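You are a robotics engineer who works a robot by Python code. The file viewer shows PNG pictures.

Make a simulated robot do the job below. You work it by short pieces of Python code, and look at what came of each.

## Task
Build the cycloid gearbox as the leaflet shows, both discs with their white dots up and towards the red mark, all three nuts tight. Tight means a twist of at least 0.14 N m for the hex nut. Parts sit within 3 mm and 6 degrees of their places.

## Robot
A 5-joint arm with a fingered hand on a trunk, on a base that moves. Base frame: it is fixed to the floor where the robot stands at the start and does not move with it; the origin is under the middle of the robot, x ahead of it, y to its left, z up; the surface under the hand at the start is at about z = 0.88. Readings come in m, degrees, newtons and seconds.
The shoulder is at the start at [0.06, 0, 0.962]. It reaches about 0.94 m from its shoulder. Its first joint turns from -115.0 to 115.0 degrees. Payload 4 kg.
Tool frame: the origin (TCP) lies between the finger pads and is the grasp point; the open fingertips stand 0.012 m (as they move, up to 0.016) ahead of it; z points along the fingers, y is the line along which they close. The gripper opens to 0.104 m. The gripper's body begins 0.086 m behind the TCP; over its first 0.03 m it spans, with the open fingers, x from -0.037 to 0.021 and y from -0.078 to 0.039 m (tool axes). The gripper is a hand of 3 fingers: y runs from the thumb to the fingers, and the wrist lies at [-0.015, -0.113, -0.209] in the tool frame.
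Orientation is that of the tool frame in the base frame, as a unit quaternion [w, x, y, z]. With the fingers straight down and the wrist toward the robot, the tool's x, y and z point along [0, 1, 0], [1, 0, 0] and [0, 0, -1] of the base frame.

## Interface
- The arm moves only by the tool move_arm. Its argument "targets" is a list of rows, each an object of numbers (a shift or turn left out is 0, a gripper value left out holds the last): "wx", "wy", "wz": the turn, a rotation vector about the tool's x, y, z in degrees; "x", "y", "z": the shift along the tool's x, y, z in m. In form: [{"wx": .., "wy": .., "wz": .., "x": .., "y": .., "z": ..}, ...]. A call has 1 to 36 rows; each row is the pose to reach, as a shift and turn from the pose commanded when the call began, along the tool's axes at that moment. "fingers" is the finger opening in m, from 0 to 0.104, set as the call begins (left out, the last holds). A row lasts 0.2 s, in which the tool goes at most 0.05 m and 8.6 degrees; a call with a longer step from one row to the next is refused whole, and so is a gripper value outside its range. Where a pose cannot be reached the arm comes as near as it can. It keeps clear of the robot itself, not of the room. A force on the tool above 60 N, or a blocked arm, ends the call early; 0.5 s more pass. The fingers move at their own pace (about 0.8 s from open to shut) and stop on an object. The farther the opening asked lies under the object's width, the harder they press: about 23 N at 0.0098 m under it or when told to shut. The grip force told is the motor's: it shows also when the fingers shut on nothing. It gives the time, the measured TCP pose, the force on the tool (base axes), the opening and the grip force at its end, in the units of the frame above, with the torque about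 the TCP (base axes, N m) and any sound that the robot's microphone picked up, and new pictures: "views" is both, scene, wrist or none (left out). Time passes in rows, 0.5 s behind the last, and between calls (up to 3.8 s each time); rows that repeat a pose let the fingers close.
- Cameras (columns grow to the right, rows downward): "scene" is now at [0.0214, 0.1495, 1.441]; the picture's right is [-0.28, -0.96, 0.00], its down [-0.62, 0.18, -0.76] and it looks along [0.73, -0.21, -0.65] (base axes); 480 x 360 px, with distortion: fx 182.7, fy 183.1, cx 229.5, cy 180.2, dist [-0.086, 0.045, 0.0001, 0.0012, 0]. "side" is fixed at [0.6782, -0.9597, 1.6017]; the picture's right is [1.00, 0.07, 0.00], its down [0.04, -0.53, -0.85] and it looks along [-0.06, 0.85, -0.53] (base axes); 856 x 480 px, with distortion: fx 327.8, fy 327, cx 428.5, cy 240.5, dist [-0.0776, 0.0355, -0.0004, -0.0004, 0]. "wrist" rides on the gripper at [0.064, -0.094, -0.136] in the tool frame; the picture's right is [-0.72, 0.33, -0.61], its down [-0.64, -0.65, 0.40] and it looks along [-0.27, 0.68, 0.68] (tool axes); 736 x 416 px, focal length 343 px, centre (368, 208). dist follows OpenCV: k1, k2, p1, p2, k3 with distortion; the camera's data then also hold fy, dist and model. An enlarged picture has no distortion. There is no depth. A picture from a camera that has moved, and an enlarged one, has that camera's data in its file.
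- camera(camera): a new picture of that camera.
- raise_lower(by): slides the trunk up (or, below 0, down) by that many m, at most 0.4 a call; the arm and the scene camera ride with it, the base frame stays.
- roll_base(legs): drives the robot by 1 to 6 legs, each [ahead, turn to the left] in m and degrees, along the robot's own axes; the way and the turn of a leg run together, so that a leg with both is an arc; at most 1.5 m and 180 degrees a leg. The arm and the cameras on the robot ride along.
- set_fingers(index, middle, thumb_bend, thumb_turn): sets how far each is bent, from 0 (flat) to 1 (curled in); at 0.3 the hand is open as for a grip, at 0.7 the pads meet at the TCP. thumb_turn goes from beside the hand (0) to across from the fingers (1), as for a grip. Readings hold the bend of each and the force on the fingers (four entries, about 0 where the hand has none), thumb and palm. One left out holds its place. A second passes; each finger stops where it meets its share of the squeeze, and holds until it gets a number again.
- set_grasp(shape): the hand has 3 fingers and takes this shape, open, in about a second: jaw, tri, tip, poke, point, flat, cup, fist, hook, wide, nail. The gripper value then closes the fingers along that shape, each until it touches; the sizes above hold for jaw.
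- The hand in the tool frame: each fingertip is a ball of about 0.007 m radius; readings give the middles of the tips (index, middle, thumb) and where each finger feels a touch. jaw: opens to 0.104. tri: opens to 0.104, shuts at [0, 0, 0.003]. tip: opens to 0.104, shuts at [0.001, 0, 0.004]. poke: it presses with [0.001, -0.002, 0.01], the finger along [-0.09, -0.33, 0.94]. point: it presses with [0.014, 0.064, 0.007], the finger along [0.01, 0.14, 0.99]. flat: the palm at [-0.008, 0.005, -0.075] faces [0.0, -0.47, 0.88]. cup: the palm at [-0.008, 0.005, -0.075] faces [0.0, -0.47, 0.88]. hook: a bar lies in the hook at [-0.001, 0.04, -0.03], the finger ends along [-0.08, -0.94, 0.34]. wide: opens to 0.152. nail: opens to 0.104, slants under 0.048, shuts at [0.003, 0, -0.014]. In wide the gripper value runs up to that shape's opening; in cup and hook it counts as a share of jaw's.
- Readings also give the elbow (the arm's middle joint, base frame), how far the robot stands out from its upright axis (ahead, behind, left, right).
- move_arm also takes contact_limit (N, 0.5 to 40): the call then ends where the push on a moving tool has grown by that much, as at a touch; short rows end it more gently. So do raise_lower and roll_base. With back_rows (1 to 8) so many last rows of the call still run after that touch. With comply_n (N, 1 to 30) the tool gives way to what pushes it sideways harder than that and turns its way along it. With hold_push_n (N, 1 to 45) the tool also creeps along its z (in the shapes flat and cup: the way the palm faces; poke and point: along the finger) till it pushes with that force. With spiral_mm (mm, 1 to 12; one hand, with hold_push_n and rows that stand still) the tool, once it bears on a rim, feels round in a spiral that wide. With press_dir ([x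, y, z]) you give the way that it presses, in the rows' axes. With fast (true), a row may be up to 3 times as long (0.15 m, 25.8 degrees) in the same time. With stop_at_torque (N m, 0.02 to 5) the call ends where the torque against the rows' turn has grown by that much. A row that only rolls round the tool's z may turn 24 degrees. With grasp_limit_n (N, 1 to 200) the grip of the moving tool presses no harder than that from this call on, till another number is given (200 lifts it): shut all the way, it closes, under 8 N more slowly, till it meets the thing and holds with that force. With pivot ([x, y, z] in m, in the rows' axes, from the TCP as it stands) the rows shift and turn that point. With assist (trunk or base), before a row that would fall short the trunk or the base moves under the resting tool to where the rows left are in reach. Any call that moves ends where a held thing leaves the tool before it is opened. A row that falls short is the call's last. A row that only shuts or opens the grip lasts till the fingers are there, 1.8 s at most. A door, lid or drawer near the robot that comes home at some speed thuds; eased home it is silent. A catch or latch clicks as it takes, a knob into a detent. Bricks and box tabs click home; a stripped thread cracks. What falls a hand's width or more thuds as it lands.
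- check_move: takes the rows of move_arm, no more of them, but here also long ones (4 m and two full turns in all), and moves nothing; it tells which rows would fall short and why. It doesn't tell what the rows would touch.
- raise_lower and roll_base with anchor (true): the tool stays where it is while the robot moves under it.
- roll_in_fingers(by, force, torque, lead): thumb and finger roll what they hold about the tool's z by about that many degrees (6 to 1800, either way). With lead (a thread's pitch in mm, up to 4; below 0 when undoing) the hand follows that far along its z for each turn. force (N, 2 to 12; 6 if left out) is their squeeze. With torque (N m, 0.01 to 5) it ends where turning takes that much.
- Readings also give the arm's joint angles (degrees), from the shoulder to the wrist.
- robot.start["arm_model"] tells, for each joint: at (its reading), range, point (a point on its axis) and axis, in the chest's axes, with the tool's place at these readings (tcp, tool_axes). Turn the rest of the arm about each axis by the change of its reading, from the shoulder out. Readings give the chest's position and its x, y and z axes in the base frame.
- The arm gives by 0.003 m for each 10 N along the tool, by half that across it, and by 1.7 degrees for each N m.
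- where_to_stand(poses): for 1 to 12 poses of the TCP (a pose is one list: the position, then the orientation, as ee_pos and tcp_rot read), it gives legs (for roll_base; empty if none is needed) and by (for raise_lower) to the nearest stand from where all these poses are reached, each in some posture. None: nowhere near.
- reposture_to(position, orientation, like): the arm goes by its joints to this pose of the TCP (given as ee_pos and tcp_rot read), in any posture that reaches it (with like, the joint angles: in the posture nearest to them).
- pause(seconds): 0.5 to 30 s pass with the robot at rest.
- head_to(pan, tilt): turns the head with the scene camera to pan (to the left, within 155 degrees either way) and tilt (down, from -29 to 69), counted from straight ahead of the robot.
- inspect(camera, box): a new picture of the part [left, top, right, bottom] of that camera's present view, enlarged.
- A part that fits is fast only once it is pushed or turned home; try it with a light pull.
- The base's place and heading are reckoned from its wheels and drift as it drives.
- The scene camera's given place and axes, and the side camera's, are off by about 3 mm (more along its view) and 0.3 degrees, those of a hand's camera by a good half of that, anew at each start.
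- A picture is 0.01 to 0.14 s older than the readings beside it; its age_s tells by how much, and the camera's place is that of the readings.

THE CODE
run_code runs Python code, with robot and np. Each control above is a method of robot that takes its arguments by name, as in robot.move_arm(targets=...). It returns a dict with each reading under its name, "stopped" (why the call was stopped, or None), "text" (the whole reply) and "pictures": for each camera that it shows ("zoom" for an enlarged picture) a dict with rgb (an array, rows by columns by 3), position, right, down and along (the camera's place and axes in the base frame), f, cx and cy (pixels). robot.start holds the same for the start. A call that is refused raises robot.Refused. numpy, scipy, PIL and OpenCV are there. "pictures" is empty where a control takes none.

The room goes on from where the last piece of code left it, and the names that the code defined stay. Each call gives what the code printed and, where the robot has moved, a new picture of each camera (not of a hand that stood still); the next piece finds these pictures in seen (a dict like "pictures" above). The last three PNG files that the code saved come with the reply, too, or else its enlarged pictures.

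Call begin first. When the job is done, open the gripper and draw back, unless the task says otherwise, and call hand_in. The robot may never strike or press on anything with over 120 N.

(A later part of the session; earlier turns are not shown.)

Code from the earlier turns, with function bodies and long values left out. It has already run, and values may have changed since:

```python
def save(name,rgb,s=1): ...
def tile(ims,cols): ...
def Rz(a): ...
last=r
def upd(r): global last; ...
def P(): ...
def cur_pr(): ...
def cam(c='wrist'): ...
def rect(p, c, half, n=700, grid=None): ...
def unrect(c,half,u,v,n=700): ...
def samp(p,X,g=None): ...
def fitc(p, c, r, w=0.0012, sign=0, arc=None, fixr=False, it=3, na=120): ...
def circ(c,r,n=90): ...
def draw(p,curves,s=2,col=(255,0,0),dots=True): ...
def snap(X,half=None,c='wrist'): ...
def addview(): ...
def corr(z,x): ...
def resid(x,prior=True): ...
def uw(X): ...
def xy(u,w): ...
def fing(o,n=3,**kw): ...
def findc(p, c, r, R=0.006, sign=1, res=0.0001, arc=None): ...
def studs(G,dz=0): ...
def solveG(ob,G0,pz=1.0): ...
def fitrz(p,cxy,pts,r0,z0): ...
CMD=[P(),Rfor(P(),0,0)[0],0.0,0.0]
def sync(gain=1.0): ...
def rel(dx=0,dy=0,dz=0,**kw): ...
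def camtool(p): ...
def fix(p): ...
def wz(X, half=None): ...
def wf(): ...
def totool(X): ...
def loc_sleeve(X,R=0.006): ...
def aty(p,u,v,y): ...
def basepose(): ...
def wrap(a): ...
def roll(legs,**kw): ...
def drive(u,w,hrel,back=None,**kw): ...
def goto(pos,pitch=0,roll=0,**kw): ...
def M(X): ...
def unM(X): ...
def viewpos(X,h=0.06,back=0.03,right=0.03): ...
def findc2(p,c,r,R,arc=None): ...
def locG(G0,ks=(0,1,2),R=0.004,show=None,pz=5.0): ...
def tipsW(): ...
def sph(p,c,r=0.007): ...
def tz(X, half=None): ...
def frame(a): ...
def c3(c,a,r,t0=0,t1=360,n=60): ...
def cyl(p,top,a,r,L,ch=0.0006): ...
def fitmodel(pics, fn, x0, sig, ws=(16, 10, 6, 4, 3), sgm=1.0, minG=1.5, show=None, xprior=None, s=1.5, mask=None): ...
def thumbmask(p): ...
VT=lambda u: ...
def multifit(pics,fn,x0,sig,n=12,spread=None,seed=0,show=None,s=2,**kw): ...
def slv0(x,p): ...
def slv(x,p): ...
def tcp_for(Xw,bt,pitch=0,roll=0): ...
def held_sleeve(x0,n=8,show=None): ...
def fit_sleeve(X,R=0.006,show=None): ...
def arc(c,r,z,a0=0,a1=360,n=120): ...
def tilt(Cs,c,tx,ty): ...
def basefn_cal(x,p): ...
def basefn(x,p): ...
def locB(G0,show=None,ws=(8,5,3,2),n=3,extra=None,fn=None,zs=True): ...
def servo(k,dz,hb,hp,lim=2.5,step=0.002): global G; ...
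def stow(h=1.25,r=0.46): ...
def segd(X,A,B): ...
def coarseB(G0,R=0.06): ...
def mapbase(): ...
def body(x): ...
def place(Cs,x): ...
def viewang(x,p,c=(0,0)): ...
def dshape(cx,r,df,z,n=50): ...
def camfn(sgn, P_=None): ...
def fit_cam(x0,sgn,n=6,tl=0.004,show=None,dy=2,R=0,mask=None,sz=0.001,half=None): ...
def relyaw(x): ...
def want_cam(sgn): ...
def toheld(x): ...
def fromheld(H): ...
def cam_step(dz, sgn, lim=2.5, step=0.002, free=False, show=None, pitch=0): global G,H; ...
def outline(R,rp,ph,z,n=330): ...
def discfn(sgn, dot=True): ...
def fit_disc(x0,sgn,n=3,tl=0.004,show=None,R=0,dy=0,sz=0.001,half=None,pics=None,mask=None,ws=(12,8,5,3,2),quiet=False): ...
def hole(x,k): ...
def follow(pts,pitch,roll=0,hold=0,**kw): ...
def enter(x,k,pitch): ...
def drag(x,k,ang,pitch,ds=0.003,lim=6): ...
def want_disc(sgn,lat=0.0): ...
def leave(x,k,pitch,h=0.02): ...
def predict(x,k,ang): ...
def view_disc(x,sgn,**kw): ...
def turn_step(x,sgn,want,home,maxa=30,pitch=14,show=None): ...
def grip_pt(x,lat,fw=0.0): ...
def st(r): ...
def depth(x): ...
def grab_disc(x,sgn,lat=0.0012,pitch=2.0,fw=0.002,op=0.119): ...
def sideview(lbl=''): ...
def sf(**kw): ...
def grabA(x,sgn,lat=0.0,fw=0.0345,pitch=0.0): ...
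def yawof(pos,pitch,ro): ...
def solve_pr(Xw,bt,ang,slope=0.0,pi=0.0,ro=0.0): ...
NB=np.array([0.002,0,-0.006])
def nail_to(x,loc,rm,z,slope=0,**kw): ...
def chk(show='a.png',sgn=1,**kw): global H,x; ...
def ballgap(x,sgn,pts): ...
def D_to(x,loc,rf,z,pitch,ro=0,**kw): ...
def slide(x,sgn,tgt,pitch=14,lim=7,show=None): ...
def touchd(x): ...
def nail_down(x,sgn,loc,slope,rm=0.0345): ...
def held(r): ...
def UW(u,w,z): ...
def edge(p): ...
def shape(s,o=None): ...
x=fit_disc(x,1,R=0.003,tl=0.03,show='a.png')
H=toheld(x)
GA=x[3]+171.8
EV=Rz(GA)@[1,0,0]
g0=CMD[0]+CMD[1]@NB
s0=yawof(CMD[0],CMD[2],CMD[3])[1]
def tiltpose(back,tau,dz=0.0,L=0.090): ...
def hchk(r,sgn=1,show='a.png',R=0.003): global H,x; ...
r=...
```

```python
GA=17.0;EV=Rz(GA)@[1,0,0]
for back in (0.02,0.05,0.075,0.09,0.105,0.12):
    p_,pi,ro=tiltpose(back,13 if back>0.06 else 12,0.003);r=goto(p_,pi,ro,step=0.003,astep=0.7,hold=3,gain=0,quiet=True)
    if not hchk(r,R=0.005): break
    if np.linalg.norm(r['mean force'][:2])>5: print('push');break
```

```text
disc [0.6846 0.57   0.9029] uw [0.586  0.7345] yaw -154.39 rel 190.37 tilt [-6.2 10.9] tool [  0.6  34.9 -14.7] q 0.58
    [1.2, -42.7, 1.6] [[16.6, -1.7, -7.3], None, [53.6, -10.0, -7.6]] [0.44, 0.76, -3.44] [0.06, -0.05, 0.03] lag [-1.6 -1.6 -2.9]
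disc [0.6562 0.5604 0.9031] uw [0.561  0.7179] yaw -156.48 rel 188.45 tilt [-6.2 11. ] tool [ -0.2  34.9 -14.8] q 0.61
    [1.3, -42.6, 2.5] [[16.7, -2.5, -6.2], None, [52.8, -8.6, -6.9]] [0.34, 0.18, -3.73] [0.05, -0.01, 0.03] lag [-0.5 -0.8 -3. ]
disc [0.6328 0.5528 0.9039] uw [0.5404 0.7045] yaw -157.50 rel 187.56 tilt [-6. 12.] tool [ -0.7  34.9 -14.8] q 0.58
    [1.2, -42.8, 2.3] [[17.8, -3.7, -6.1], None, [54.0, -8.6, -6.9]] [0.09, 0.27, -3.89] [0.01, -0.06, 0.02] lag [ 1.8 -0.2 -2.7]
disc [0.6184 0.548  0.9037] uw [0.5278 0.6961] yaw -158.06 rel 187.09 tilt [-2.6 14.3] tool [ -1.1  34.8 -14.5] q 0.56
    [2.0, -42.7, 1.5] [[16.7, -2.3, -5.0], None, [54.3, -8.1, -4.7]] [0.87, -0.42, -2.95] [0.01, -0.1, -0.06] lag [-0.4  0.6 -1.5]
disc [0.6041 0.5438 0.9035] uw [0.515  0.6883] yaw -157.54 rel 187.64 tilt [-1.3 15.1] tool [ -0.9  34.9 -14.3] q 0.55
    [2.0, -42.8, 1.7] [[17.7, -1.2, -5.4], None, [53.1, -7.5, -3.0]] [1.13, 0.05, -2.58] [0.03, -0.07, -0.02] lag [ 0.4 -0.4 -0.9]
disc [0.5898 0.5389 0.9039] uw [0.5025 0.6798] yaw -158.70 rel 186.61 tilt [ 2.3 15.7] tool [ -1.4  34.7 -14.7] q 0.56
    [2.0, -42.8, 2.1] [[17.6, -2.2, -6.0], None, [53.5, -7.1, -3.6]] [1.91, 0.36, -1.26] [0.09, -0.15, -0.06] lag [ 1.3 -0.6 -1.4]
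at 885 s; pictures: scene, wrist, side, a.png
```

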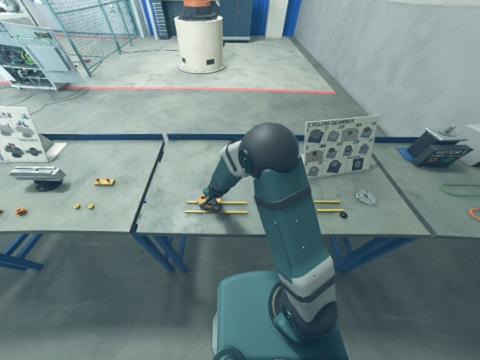

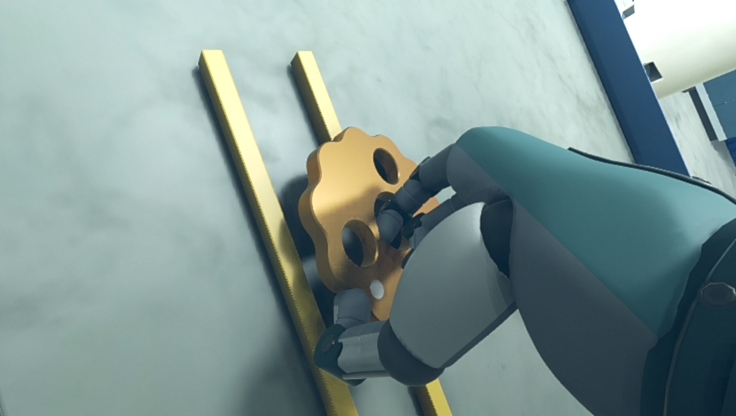

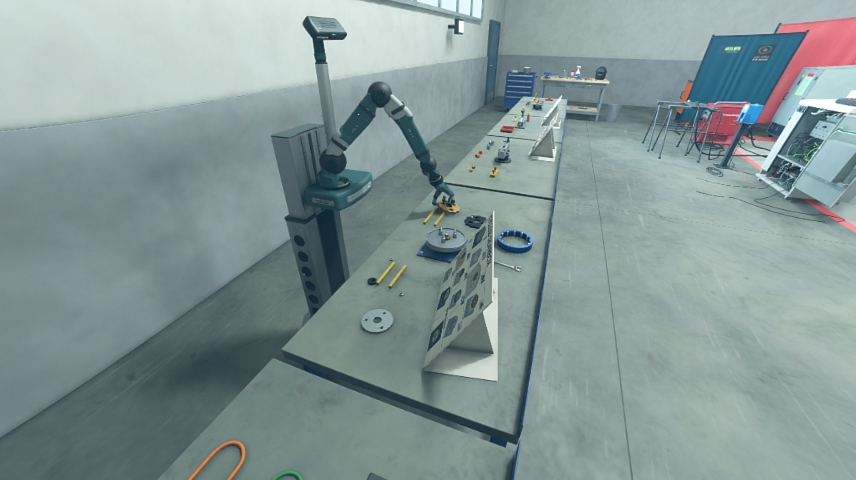

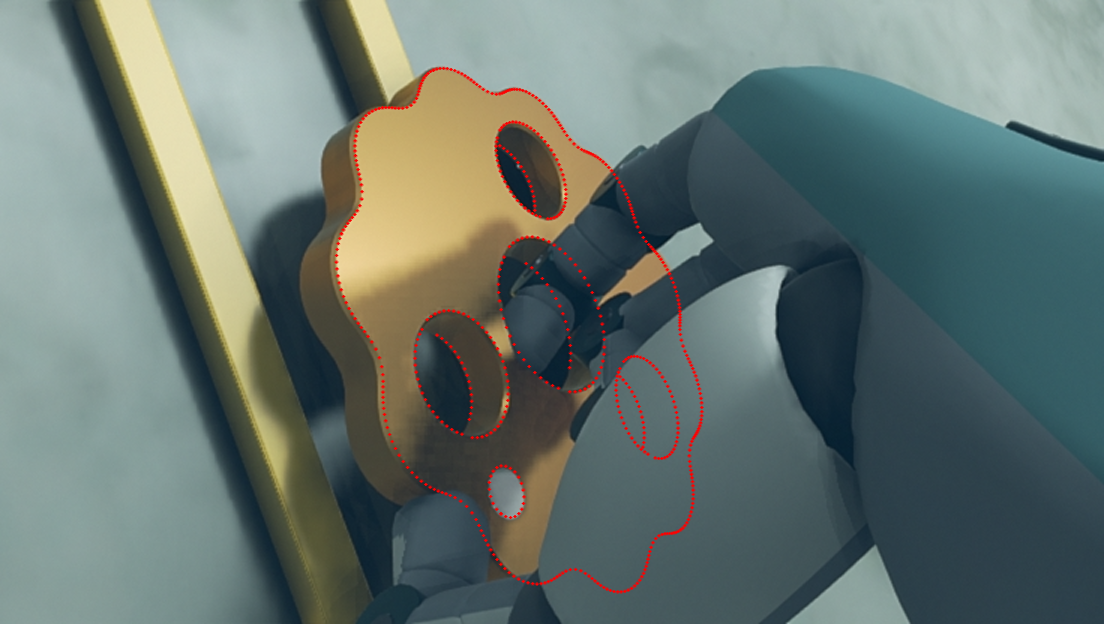

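```python
def railpose(back,tau,sr,dz=0.0015):
    X=g0-EV*back+[0,0,0.010+(sr+0.034)*np.sin(np.radians(tau))+dz]
    return solve_pr(X,NB,GA,s0-tau,CMD[2],CMD[3])
for back,tau,sr in ((0.130,10,0.014),(0.141,7,0.025),(0.153,4,0.037),(0.153,1.5,0.037)):
    p_,pi,ro=railpose(back,tau,sr);r=goto(p_,pi,ro,step=0.002,astep=0.7,hold=3,gain=0,quiet=True)
    if not hchk(r,R=0.005): break
    if np.linalg.norm(r['mean force'][:2])>5: print('push');break
```

```text
disc [0.5777 0.5351 0.9031] uw [0.4918 0.673 ] yaw -158.71 rel 186.68 tilt [ 4.2 13. ] tool [ -1.6  34.4 -15.4] q 0.55
    [2.7, -42.3, 2.7] [[16.8, -1.3, -5.7], None, [53.1, -5.7, -3.5]] [3.63, 0.75, 1.84] [0.04, -0.16, -0.03] lag [ 0.7 -1.4 -1.5]
disc [0.5669 0.5326 0.9042] uw [0.4821 0.6678] yaw -156.60 rel 188.74 tilt [3.1 9. ] tool [ -0.9  34.6 -15.8] q 0.55
    [2.9, -42.2, 2.7] [[17.4, -1.5, -7.2], None, [53.1, -7.1, -2.9]] [2.37, 0.35, 1.89] [0.11, -0.24, 0.0] lag [-0.4 -1.7  1.6]
disc [0.5549 0.5309 0.9057] uw [0.4708 0.663 ] yaw -153.73 rel 191.45 tilt [1.9 3.4] tool [  1.   34.8 -17.8] q 0.57
    [3.6, -41.6, 2.4] [[17.7, -3.3, -4.5], None, [53.5, -8.0, -2.8]] [0.94, 0.61, -2.91] [0.04, -0.04, 0.0] lag [ 0.3 -0.6 -2.7]
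disc [0.5544 0.5313 0.9039] uw [0.4703 0.6633] yaw -153.94 rel 191.18 tilt [0.9 0.9] tool [  1.5  34.9 -17.5] q 0.59
    [4.0, -41.4, 1.9] [[17.6, -2.9, -4.8], None, [53.9, -7.1, -3.7]] [-0.39, -0.1, -3.22] [0.03, -0.04, 0.01] lag [ 0.4 -1.2 -1.1]
at 892 s; pictures: scene, wrist, side, a.png
```

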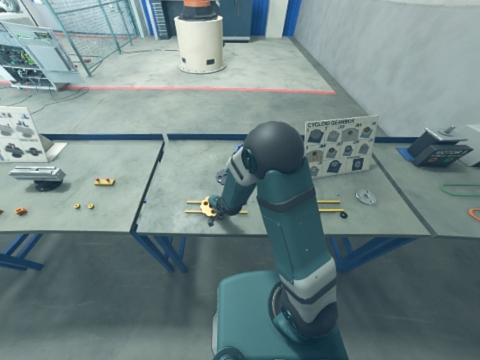

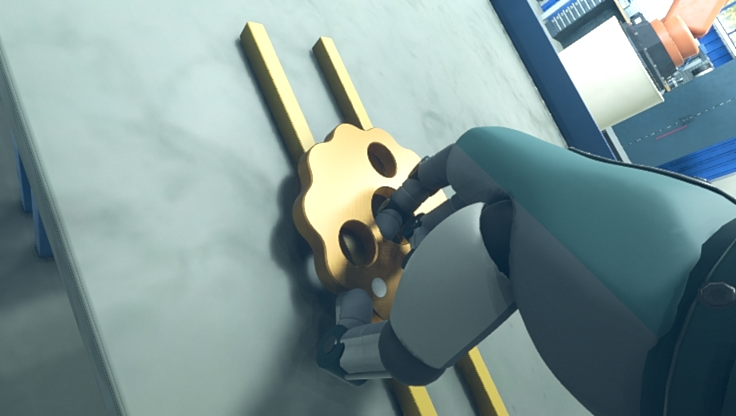

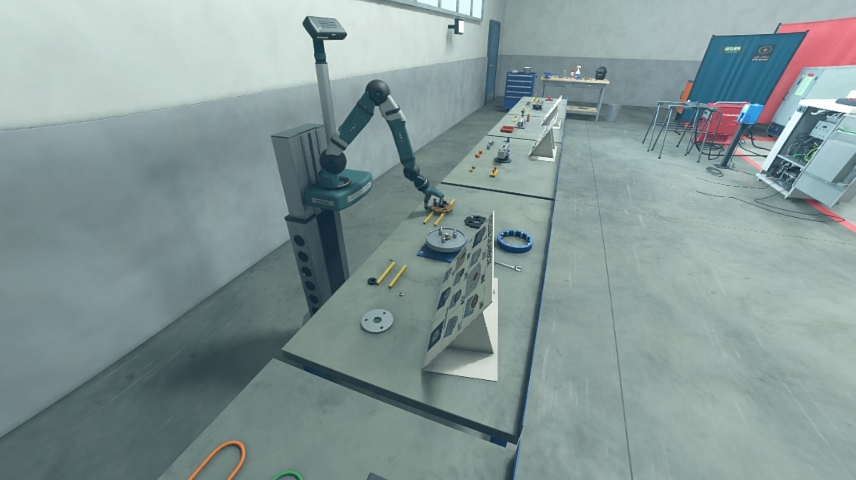

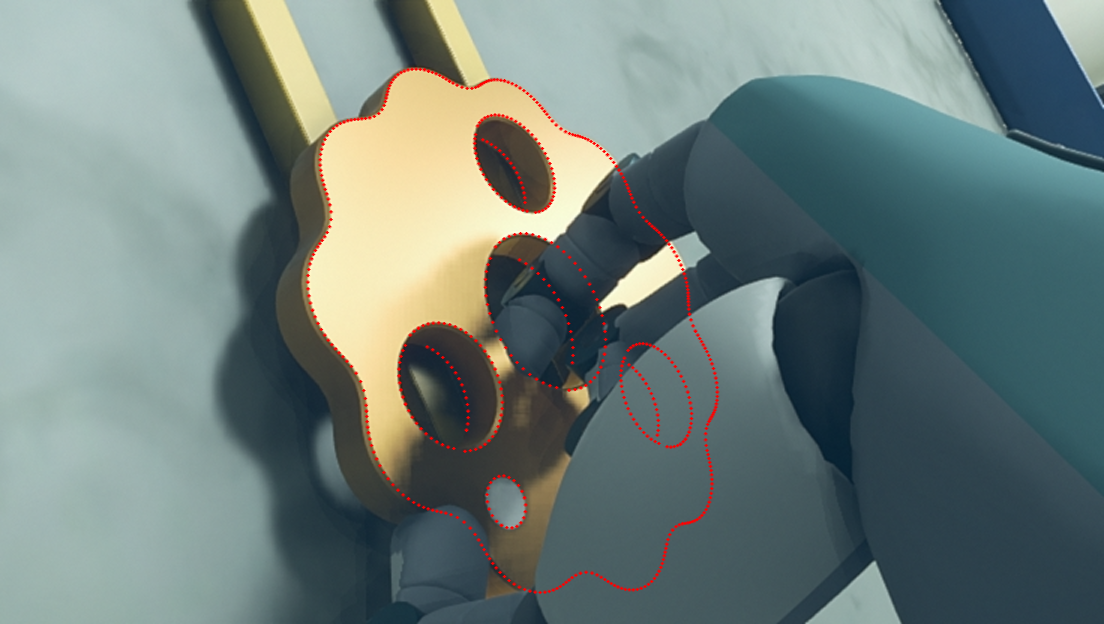

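```python
c=x[:3].copy();gm=CMD[0]+CMD[1]@NB;gm=c+Rz(-2.9)@(gm-c);GA-=2.9
p_,pi,ro=solve_pr(gm,NB,GA,s0-1.0,CMD[2],CMD[3]);r=goto(p_,pi,ro,step=0.001,astep=0.7,hold=3,gain=0,quiet=True);hchk(r)
for k in range(5):
    if r['mean force'][2]>-1.0: break
    r=rel(0,0,-0.001,step=0.001,hold=3,gain=0,quiet=True);hchk(r)
r=fing(0.043,5);st(r)
r=rel(0,0,0.03,step=0.004,quiet=True)
shape('nail',0.06)
x[4:]=0;x[3]%=360
goto(viewpos(x[:3],0.07,0.03,0.04),0,quiet=True,hold=1,gain=0);x=fit_disc(x,1,R=0.005,dy=4,sz=0.003,show='a.png')
```

```text
disc [0.5542 0.5312 0.9039] uw [0.4701 0.6632] yaw -156.88 rel 188.25 tilt [1.2 1.2] tool [  1.8  34.8 -17.2] q 0.57
    [3.9, -40.9, 2.5] [[17.3, -2.3, -4.7], None, [53.1, -8.3, -4.2]] [-0.1, 0.26, -2.86] [0.01, -0.01, 0.01] lag [-0.3 -0.1 -2.4]
disc [0.5543 0.5312 0.9029] uw [0.4702 0.6632] yaw -156.75 rel 188.39 tilt [1.2 1. ] tool [  1.9  34.9 -17.2] q 0.59
    [3.9, -41.0, 2.3] [[17.7, -3.2, -4.4], None, [52.8, -9.5, -3.9]] [0.14, 0.76, -3.22] [-0.01, -0.04, 0.07] lag [-0.6 -1.  -1. ]
disc [0.5543 0.5302 0.9023] uw [0.4705 0.6623] yaw -158.31 rel 186.94 tilt [1.  0.6] tool [  0.9  34.6 -17.7] q 0.55
    [3.7, -40.8, 2.3] [[17.1, -3.4, -5.3], None, [53.3, -8.1, -3.4]] [-0.45, 1.07, -2.13] [0.0, -0.06, 0.09] lag [-0.4 -0.3 -1.4]
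disc [0.5544 0.5303 0.9014] uw [0.4706 0.6624] yaw -158.36 rel 186.89 tilt [0.9 0.4] tool [  0.9  34.8 -17.8] q 0.57
    [3.8, -40.8, 2.2] [[17.2, -3.3, -4.1], None, [53.6, -7.2, -3.1]] [0.35, 1.48, 0.09] [-0.03, -0.03, 0.08] lag [-0.4 -0.5 -0.5]
   F [-0.73, 0.41, 0.67] T [0.04, -0.02, 0.03] z 0.8833 op 0.0425 gf 0.0 ff [1.2, 0.1, 0.0, 0.0, 0.0, 0.0] 
   tips [[0.0004, 0.0283, -0.0143], [-0.0095, -0.0028, -0.0472], [0.0013, -0.0288, -0.0146]] 
   touch [[-0.0011, 0.0504, -0.0188], None, None]
nail [[0.0004, 0.0363, -0.0051], [-0.0095, -0.0028, -0.0472], [0.0001, -0.0387, -0.0059]] [0.51, 0.93, 0.38, 1.0]
disc [0.5543 0.5322 0.9021] uw [0.47   0.6642] yaw 202.49 rel 187.49 tilt [ 0.1 -0.2] tool [44.4 26.6 69.3] q 0.90
at 905 s; pictures: scene, wrist, side, a.png
```

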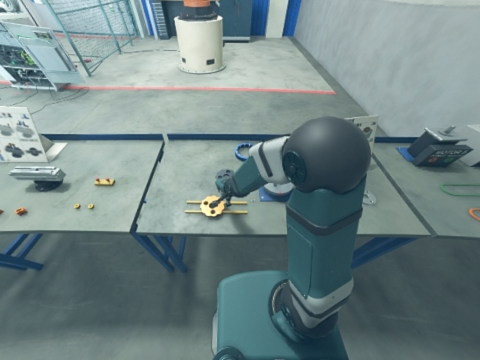

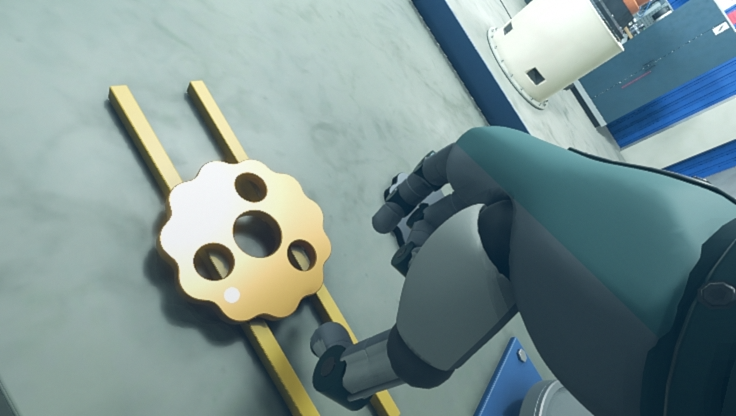

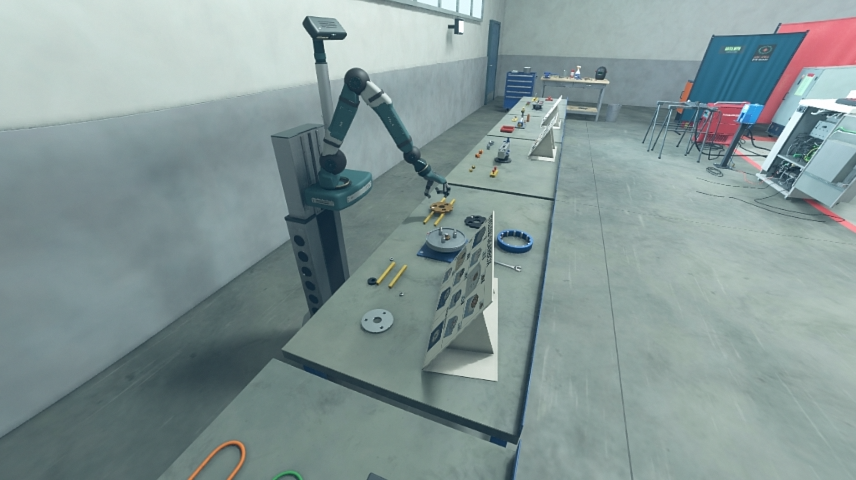

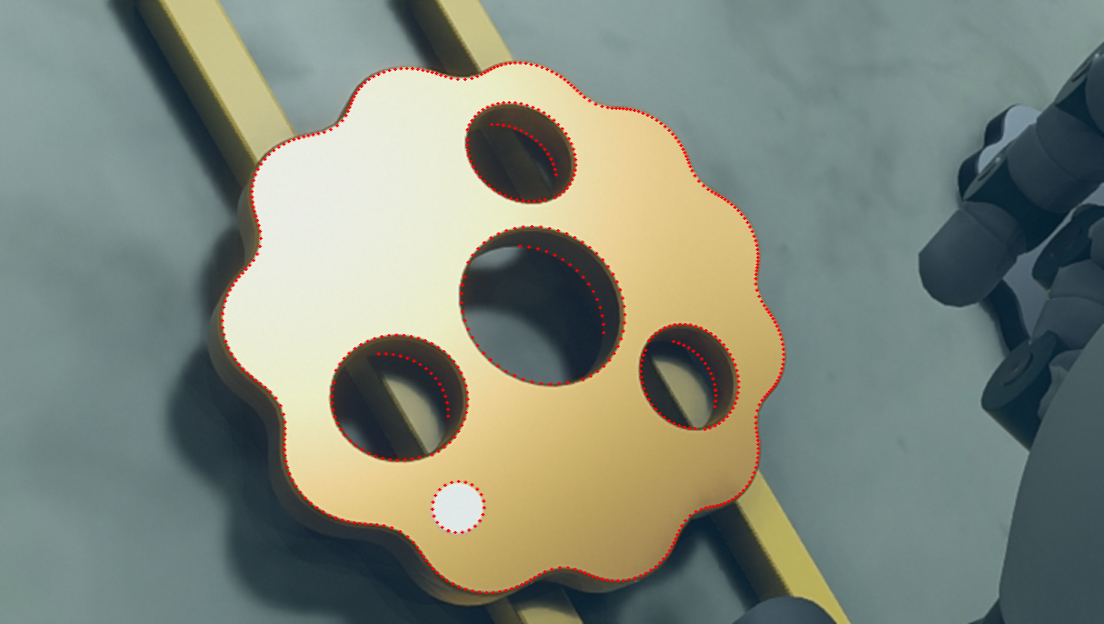

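```python
r=rel(0,0,0.02,quiet=True)
for k in range(3): r=sf(index=0.1,middle=0.12)
ims=[sideview('0.1/0.12')]
r=sf(index=0.16,middle=0.175);ims.append(sideview('0.16/0.175'))
r=sf(index=0.1,middle=0.12)
save('a.png',tile(ims,2),2)
```

```text
{'index': 0.1, 'middle': 0.12} [[0.0085, 0.0698, -0.0059], [-0.0107, 0.0122, -0.0188], [0.0001, -0.0387, -0.0059]] [0.26, 0.75, 0.38, 1.0] 0.0922
{'index': 0.1, 'middle': 0.12} [[0.0097, 0.0845, -0.0136], [-0.0102, 0.0523, -0.0031], [0.0001, -0.0387, -0.0059]] [0.11, 0.37, 0.38, 0.99] 0.1083
{'index': 0.1, 'middle': 0.12} [[0.0097, 0.0845, -0.0136], [-0.0101, 0.0783, -0.0021], [0.0001, -0.0387, -0.0059]] [0.11, 0.19, 0.22, 1.0] 0.1084
{'index': 0.16, 'middle': 0.175} [[0.0099, 0.0771, -0.005], [-0.011, 0.0806, -0.0022], [0.0001, -0.0387, -0.0059]] [0.16, 0.17, 0.35, 1.0] 0.1
{'index': 0.1, 'middle': 0.12} [[0.0088, 0.0849, -0.0125], [-0.0105, 0.0883, -0.0058], [0.0001, -0.0387, -0.0059]] [0.1, 0.12, 0.33, 1.0] 0.1086
at 911 s; pictures: scene, wrist, side, a.png
```

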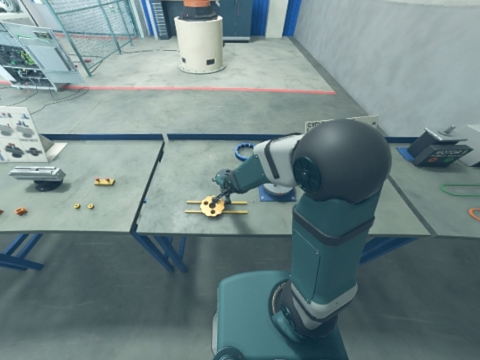

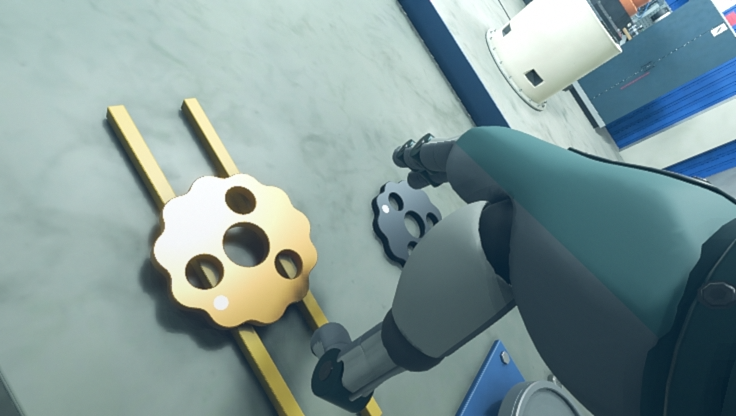

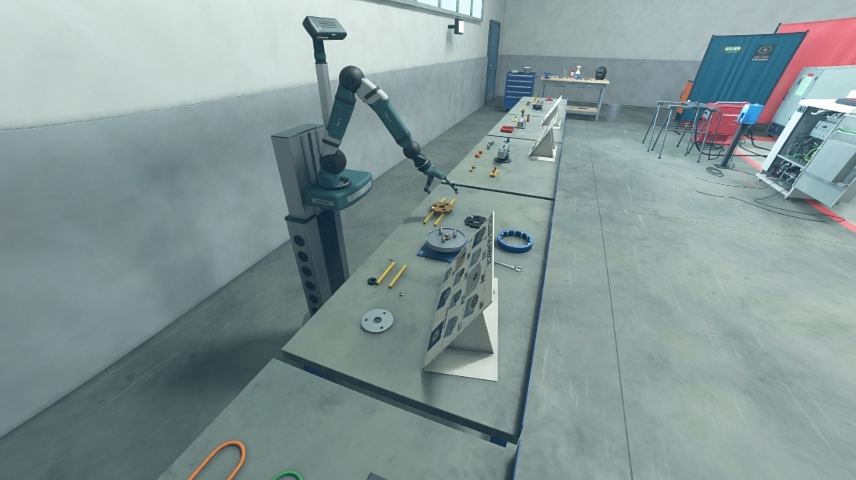

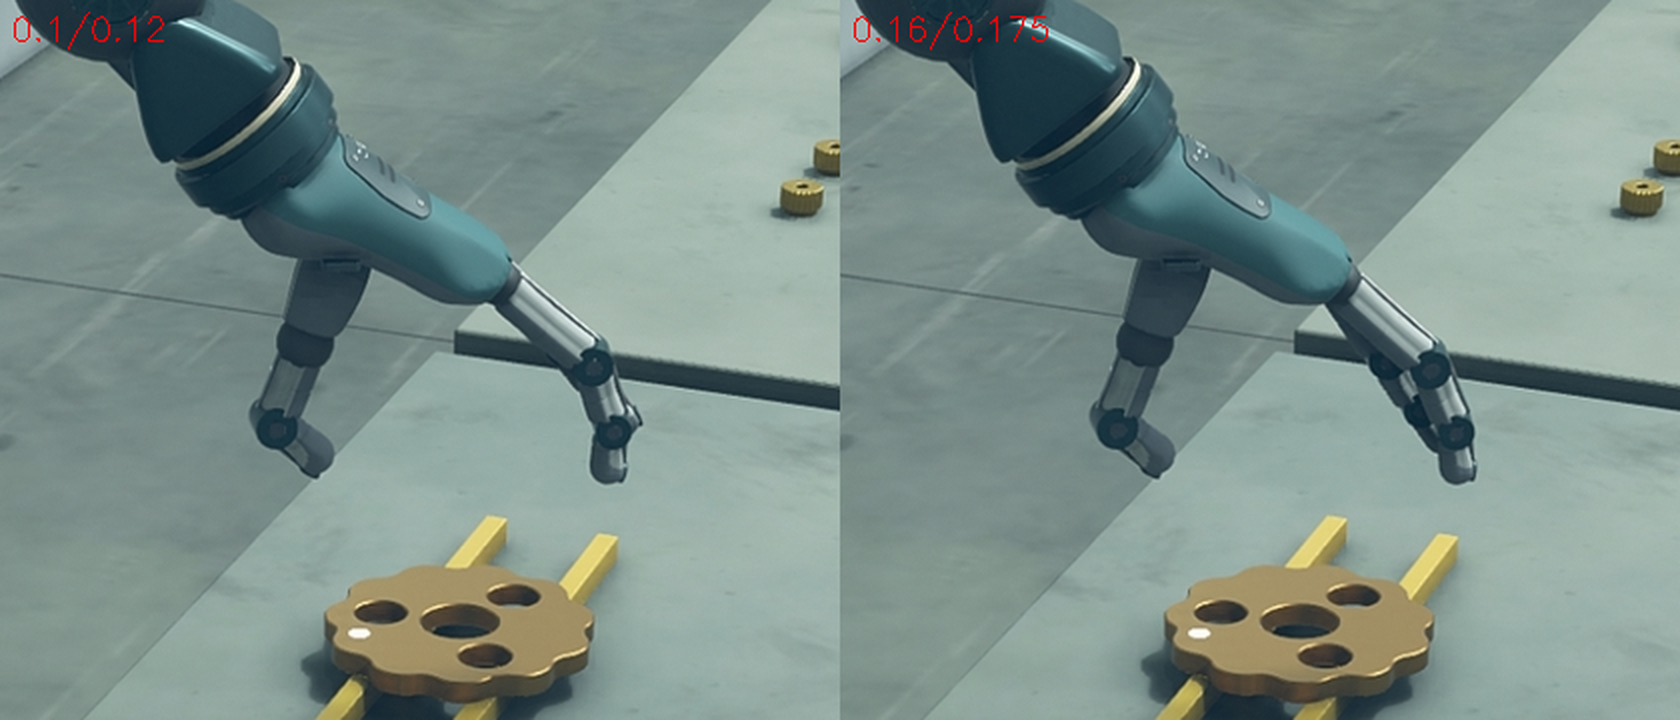

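```python
def F_to(x,loc,rt,dep,pitch=1.0,ro=0,**kw):
    t=np.array(last['fingertips'])[2]
    X=np.array(x[:3])+Rz(x[3]+loc)@[rt,0,-dep]
    return goto(tcp_for(X,t,pitch,ro),pitch,ro,gain=0,**kw)
F_to(x,351.8,0.062,-0.025,hold=2,step=0.01,quiet=True)
x=fit_disc(x,1,R=0.005);print(ballgap(x,1,tipsW()))
F_to(x,351.8,0.062,-0.010,hold=2,step=0.005,quiet=True)
x=fit_disc(x,1,R=0.004);print(ballgap(x,1,tipsW()))
r=F_to(x,351.8,0.062,0.002,step=0.002,contact_limit=2.5);
x=fit_disc(x,1,R=0.004);print(ballgap(x,1,tipsW()))
if not r['stopped']:
    r=F_to(x,351.8,0.061,0.007,step=0.002,contact_limit=2.5,hold=2);st(r)
    x=fit_disc(x,1,R=0.004,show='a.png');print(ballgap(x,1,tipsW()))
```

```text
disc [0.5538 0.5319 0.9021] uw [0.4696 0.6637] yaw 202.27 rel 187.30 tilt [ 0.2 -0.3] tool [-1.  22.3 20.2] q 0.68
[(1.6, 181.8, -33.4), (3.9, 164.6, -26.8), (2.7, 351.7, -25.5)]
disc [0.555  0.5313 0.9022] uw [0.4709 0.6634] yaw 202.31 rel 187.45 tilt [ 0.4 -0.4] tool [-1.9 24.1  5.1] q 0.68
[(0.6, 182.8, -18.1), (2.1, 165.2, -11.6), (3.8, 350.9, -10.4)]
t 916.5 pos [0.5326 0.5266 0.8951] pitch/roll/az 0.7 0.1 15.1 F [-0.7, -0.4, 0.3] op 0.109 gf 0.6   
disc [0.5546 0.5307 0.902 ] uw [0.4707 0.6628] yaw 202.17 rel 187.38 tilt [ 0.5 -0.4] tool [-1.3 22.8 -6.7] q 0.66
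[(1.5, 182.0, -6.2), (3.6, 164.7, 0.3), (2.9, 351.5, 1.3)]
t 917.7 pos [0.5332 0.5266 0.8894] pitch/roll/az 0.9 0.1 15.1 F [-1.07, 0.0, 0.81] op 0.1096 gf 0.9   
   F [-1.07, 0.0, 0.81] T [-0.03, 0.02, -0.03] z 0.8894 op 0.1096 gf 0.9 ff [0.0, 0.1, 0.0, 0.1, 1.4, 0.0] 
   tips [[0.0088, 0.0849, -0.0125], [-0.0105, 0.0883, -0.0058], [0.0001, -0.0393, -0.0061]] 
   touch [None, None, [-0.0014, -0.0316, -0.0061]]
disc [0.5538 0.5307 0.9017] uw [0.4699 0.6626] yaw 202.21 rel 187.38 tilt [ 0.5 -0.4] tool [ -0.7  21.6 -11.5] q 0.63
[(2.3, 181.2, -1.4), (5.0, 164.3, 5.1), (2.3, 352.0, 6.0)]
at 918 s; pictures: scene, wrist, side, a.png
```

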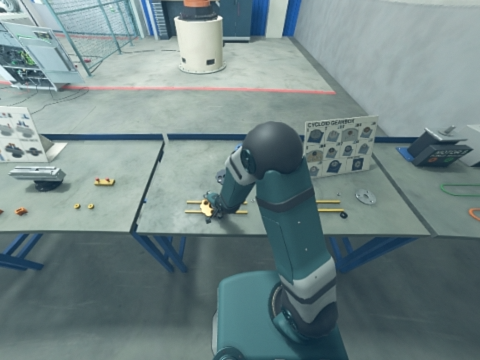

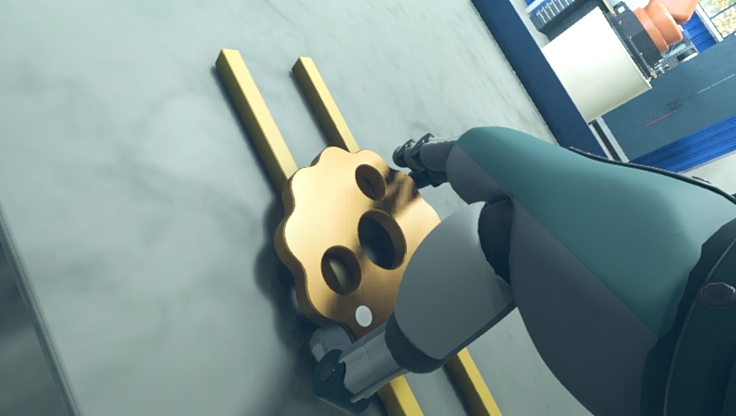

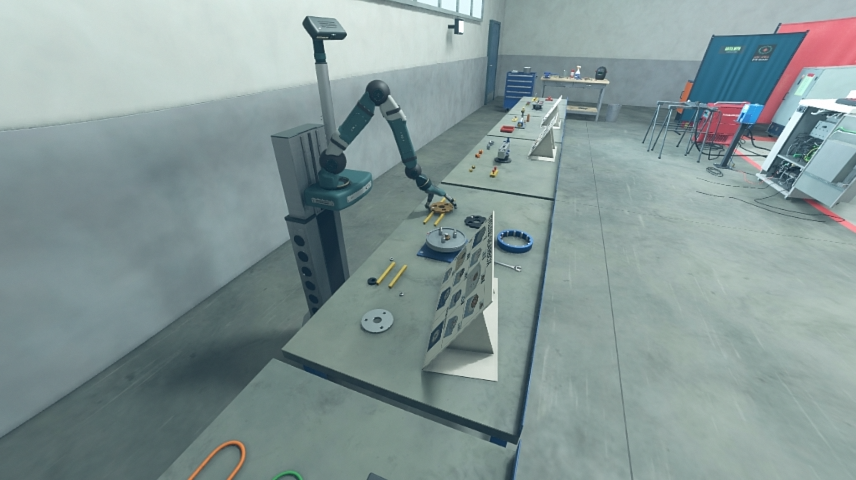

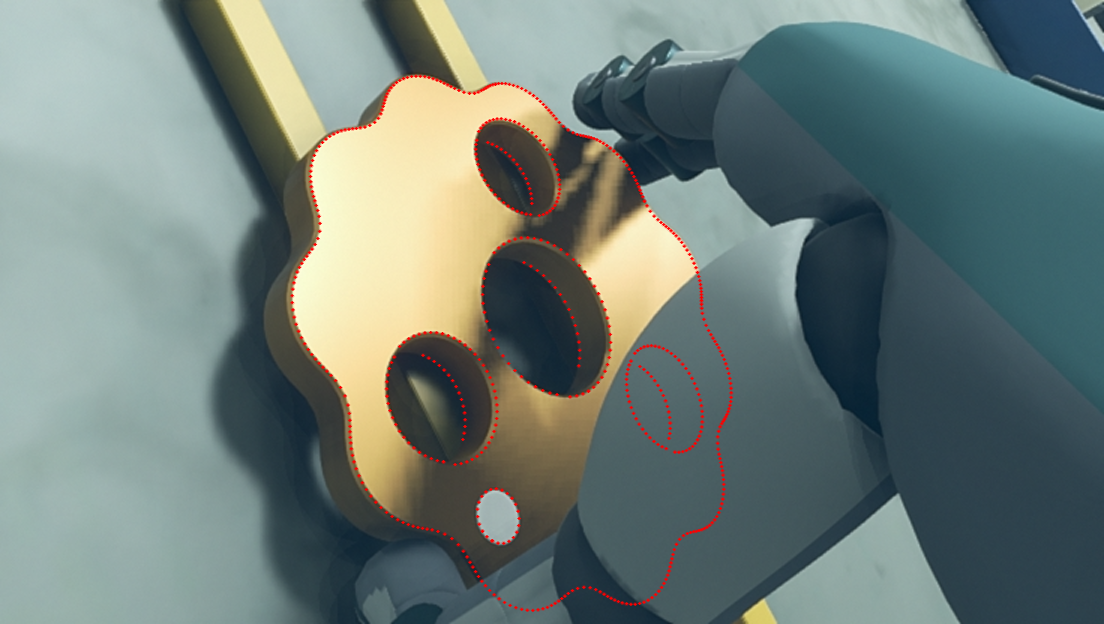

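```python
r=F_to(x,351.8,0.0608,0.0075,pitch=0.3,ro=-2.0,step=0.001,astep=0.6,hold=3);st(r)
x=fit_disc(x,1,R=0.004);print(ballgap(x,1,tipsW()))
r=sf(index=0.4,middle=0.4);st(r)
r=upd(robot.pause(seconds=1));st(r)
x=fit_disc(x,1,R=0.008,dy=4,tl=0.03,sz=0.002,show='a.png');print(ballgap(x,1,tipsW()),touchd(x))
```

```text
t 919.6 pos [0.5335 0.526  0.8883] pitch/roll/az 0.3 -1.7 15.0 F [-0.12, 0.09, -0.05] op 0.1093 gf 0.2   
   F [-0.12, 0.09, -0.05] T [-0.02, 0.01, 0.0] z 0.8883 op 0.1093 gf 0.2 ff [0.0, 0.0, 0.0, 0.0, 0.7, 0.0] 
   tips [[0.0088, 0.0849, -0.0125], [-0.0105, 0.0883, -0.0058], [0.0001, -0.0393, -0.0061]] 
   touch [None, None, [-0.0006, -0.0324, -0.0059]]
disc [0.5548 0.5312 0.9018] uw [0.4707 0.6633] yaw 202.61 rel 187.76 tilt [ 0.5 -0.3] tool [ -2.9  22.5 -13.3] q 0.62
[(3.2, 184.8, 1.3), (3.2, 167.5, 7.5), (3.3, 351.6, 7.1)]
{'index': 0.4, 'middle': 0.4} [[0.0071, 0.0703, -0.0019], [-0.0113, 0.0705, 0.003], [0.0003, -0.048, -0.0055]] [0.22, 0.24, 0.19, 0.99] 0.1031
   F [2.26, 0.93, 2.7] T [0.15, -0.48, 0.0] z 0.8906 op 0.1031 gf 14.5 ff [8.5, 9.6, 0.0, 0.1, 11.5, 0.0] 
   tips [[0.0071, 0.0703, -0.0019], [-0.0113, 0.0705, 0.003], [0.0003, -0.048, -0.0055]] 
   touch [[0.0054, 0.0621, -0.0087], [-0.0108, 0.0659, -0.0011], [0.0003, -0.0423, -0.0054]]
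   F [3.3, -0.04, 5.34] T [0.09, -0.39, 0.02] z 0.8908 op 0.1028 gf 16.8 ff [8.7, 11.3, 0.0, 0.0, 13.7, 0.0] 
   tips [[0.0077, 0.0694, -0.0022], [-0.0113, 0.0705, 0.003], [0.0001, -0.0475, -0.0048]] 
   touch [[0.0066, 0.0626, -0.0088], [-0.0109, 0.0662, -0.0011], [0.0005, -0.0424, -0.0055]]
disc [0.5479 0.5313 0.8983] uw [0.4641 0.6616] yaw 206.83 rel 191.74 tilt [ 7.2 -5.3] tool [-0.7 16.  -9.9] q 0.29
[(-4.3, 177.9, 14.9), (-4.5, 156.9, 18.0), (3.8, 349.5, -2.4)] [[-46.6, 1.2, -7.5], [-46.2, 19.7, -13.5], [57.4, -11.2, 2.5]]
at 922 s; pictures: scene, wrist, side, a.png
```

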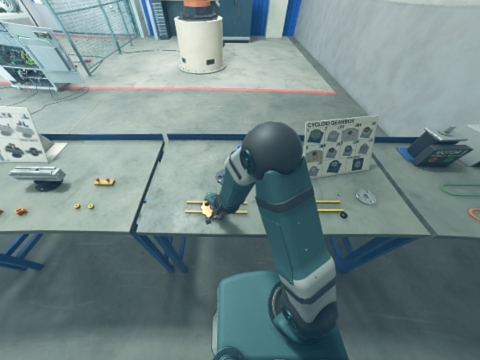

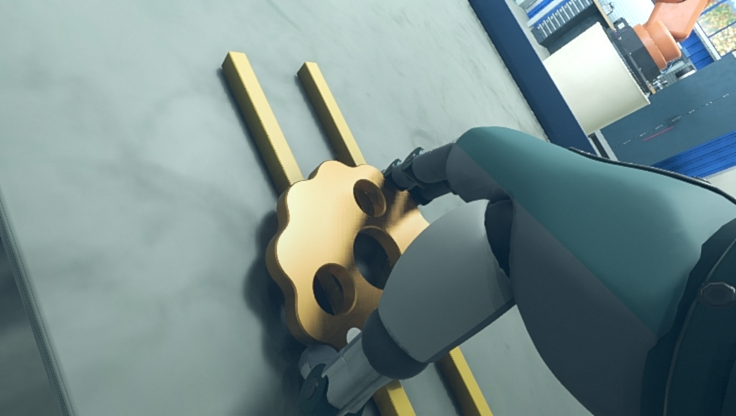

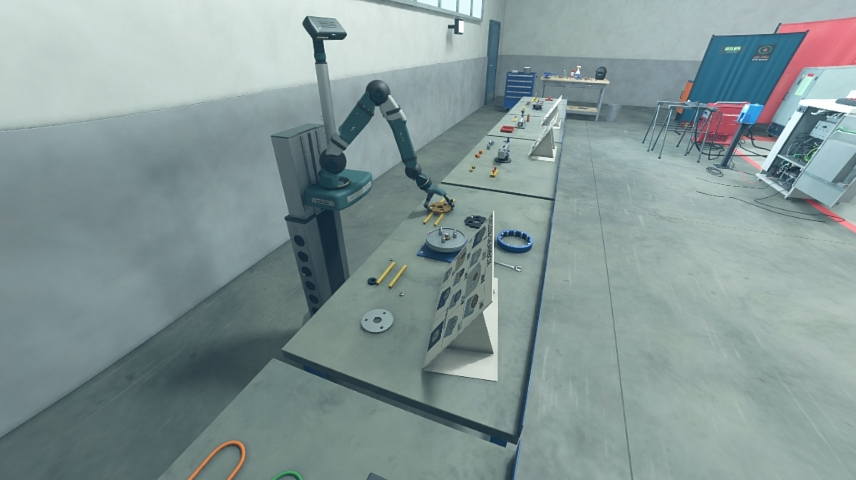

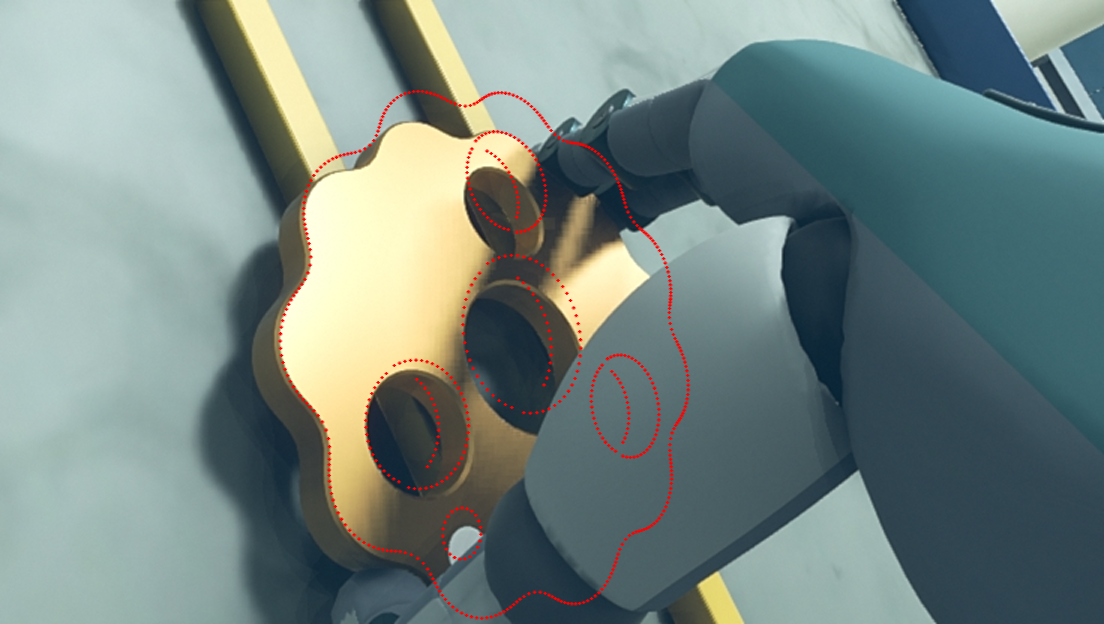

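```python
def refit(x0,sgn,offs,show='a.png',tl=0.04,sz=0.003):
    pics=[wz(x0[:3],230)];fn=discfn(sgn);best=None
    for o in offs:
        xi=np.array(x0,float);xi[:3]+=CMD[1]@np.array(o[:3]);xi[3]+=o[3] if len(o)>3 else 0
        y,q=fitmodel(pics,fn,xi,[.003,.003,sz,5,tl,tl],ws=(14,10,6,4),minG=1.2)
        if best is None or q>best[1]: best=(y,q)
    return fit_disc(best[0],sgn,pics=pics,tl=tl,sz=sz,show=show)
x0=np.array([0.5548,0.5312,0.9018,202.6,0,0])
x=refit(x0,1,[(a,b,c) for a in (-0.002,0.002) for b in (-0.008,-0.012) for c in (0,0.003)])
print(ballgap(x,1,tipsW()),touchd(x));H=toheld(x)
```

```text
disc [0.544  0.5276 0.8989] uw [0.4612 0.657 ] yaw 201.34 rel 186.56 tilt [0.1 1. ] tool [ -3.2  11.1 -10.5] q 0.57
[(-0.0, 185.8, 7.3), (-2.7, 167.4, 12.0), (0.0, 352.5, 7.0)] [[-52.1, -5.6, -0.8], [-54.4, 12.3, -8.0], [53.0, -7.7, -6.3]]
at 922 s; pictures: a.png
```

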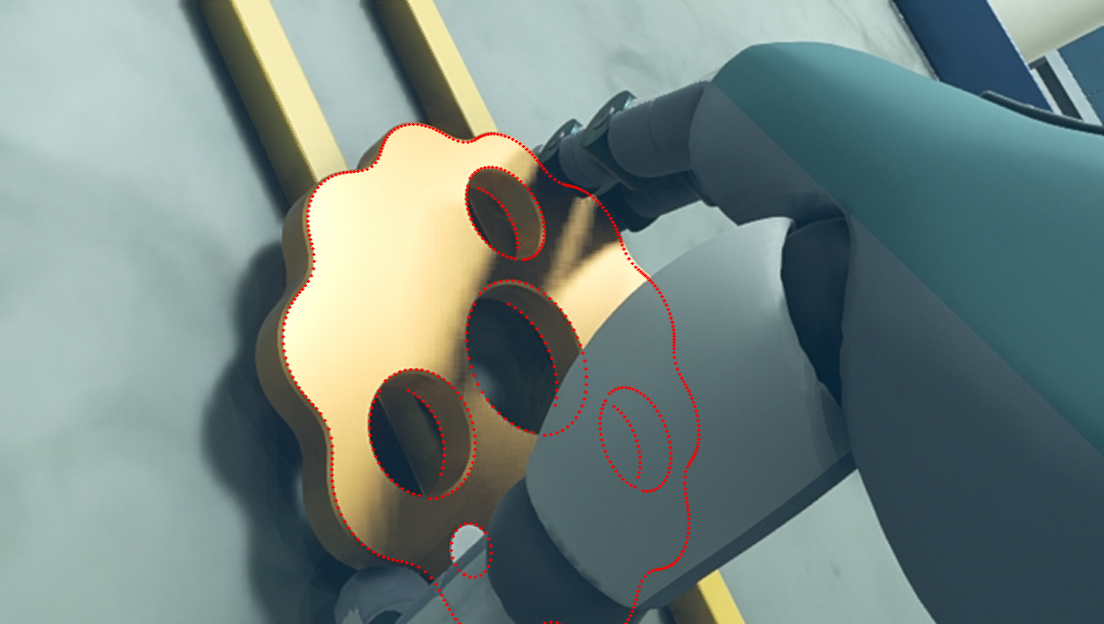

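```python
def held(r): return (not r['stopped']) and r['opening']>0.02 and r['grasp_force']>6
def hchk(r,sgn=1,show='a.png',R=0.0,**kw):
    global x,H
    if not held(r): print(r['text']);return False
    x=fit_disc(fromheld(H),sgn,R=R,sz=0.002,tl=0.05,show=show,**kw);H=toheld(x);print('   ',depth(x),[None if t is None else t[2] for t in touchd(x)],r.get('mean force'),r['finger forces'],'lag',((P()-CMD[0])*1e3).round(1),'pr',np.round(cur_pr(),1));return True
for k in range(7):
    r=rel(0,0,0.002,step=0.001,hold=3,quiet=True,gain=0)
    if not hchk(r): break
```

```text
disc [0.5438 0.5277 0.9005] uw [0.461  0.6571] yaw -158.88 rel 186.32 tilt [0.1 0.9] tool [ -3.  11. -10.] q 0.56
    [7.0, 11.6, 5.3] [-0.2, -7.3, -5.2] [2.62, 0.98, 1.96] [8.6, 10.5, 0.0, 0.1, 13.8, 0.1] lag [ 2.8 -0.5 -0.2] pr [ 1.2 -1.8 15. ]
disc [0.5437 0.5278 0.9022] uw [0.4609 0.6571] yaw -158.81 rel 186.39 tilt [0.3 0.9] tool [-2.9 10.9 -9.8] q 0.56
    [6.8, 11.4, 5.0] [-0.3, -7.9, -5.3] [2.02, 0.4, 0.18] [8.5, 10.5, 0.0, 0.1, 14.2, 0.1] lag [ 0.3 -0.3 -0.5] pr [ 0.9 -1.7 15.1]
disc [0.5432 0.5276 0.9038] uw [0.4604 0.6569] yaw -158.90 rel 186.29 tilt [0.5 1.3] tool [-2.8 10.4 -9.3] q 0.55
    [6.7, 10.6, 4.9] [0.3, -7.6, -5.6] [0.72, -0.59, -3.18] [7.8, 10.7, 0.0, 0.0, 16.5, 0.0] lag [-0.9  0.4 -1.8] pr [ 0.5 -1.4 15.3]
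disc [0.5429 0.5278 0.9055] uw [0.4601 0.657 ] yaw -158.98 rel 186.18 tilt [-0.4  1.5] tool [-2.6 10.1 -9. ] q 0.56
    [5.8, 10.0, 5.0] [-0.3, -7.4, -5.5] [0.13, -0.14, -6.13] [7.3, 10.8, 0.0, 0.0, 17.0, 0.0] lag [ 0.4 -0.4 -2.1] pr [ 0.3 -1.6 15.1]
disc [0.5427 0.5278 0.9076] uw [0.4599 0.6569] yaw -159.05 rel 186.11 tilt [-0.5  1.5] tool [-2.5 10.  -9.2] q 0.57
    [5.8, 10.0, 5.2] [-0.3, -7.4, -6.1] [-0.11, -0.32, -6.31] [7.2, 10.8, 0.0, 0.0, 17.0, 0.1] lag [-0.6  1.7 -2.4] pr [ 0.3 -1.3 15.5]
disc [0.5427 0.5278 0.9096] uw [0.4599 0.6569] yaw -159.08 rel 186.09 tilt [-0.5  1.5] tool [-2.5  9.9 -9.2] q 0.56
    [5.8, 10.0, 5.2] [-0.3, -7.2, -6.4] [0.13, 0.09, -6.58] [7.1, 10.9, 0.1, 0.0, 17.0, 0.0] lag [-0.4  0.3 -3.4] pr [ 0.3 -1.5 15.3]
disc [0.5427 0.5278 0.9115] uw [0.4599 0.6569] yaw -159.06 rel 186.11 tilt [-0.6  1.5] tool [-2.5 10.  -9.1] q 0.56
    [5.8, 10.0, 5.1] [-1.2, -7.0, -5.5] [-0.15, -0.07, -6.61] [7.2, 10.9, 0.0, 0.1, 17.1, 0.1] lag [-0.4  1.2 -3.2] pr [ 0.3 -1.4 15.4]
at 929 s; pictures: scene, wrist, side, a.png
```

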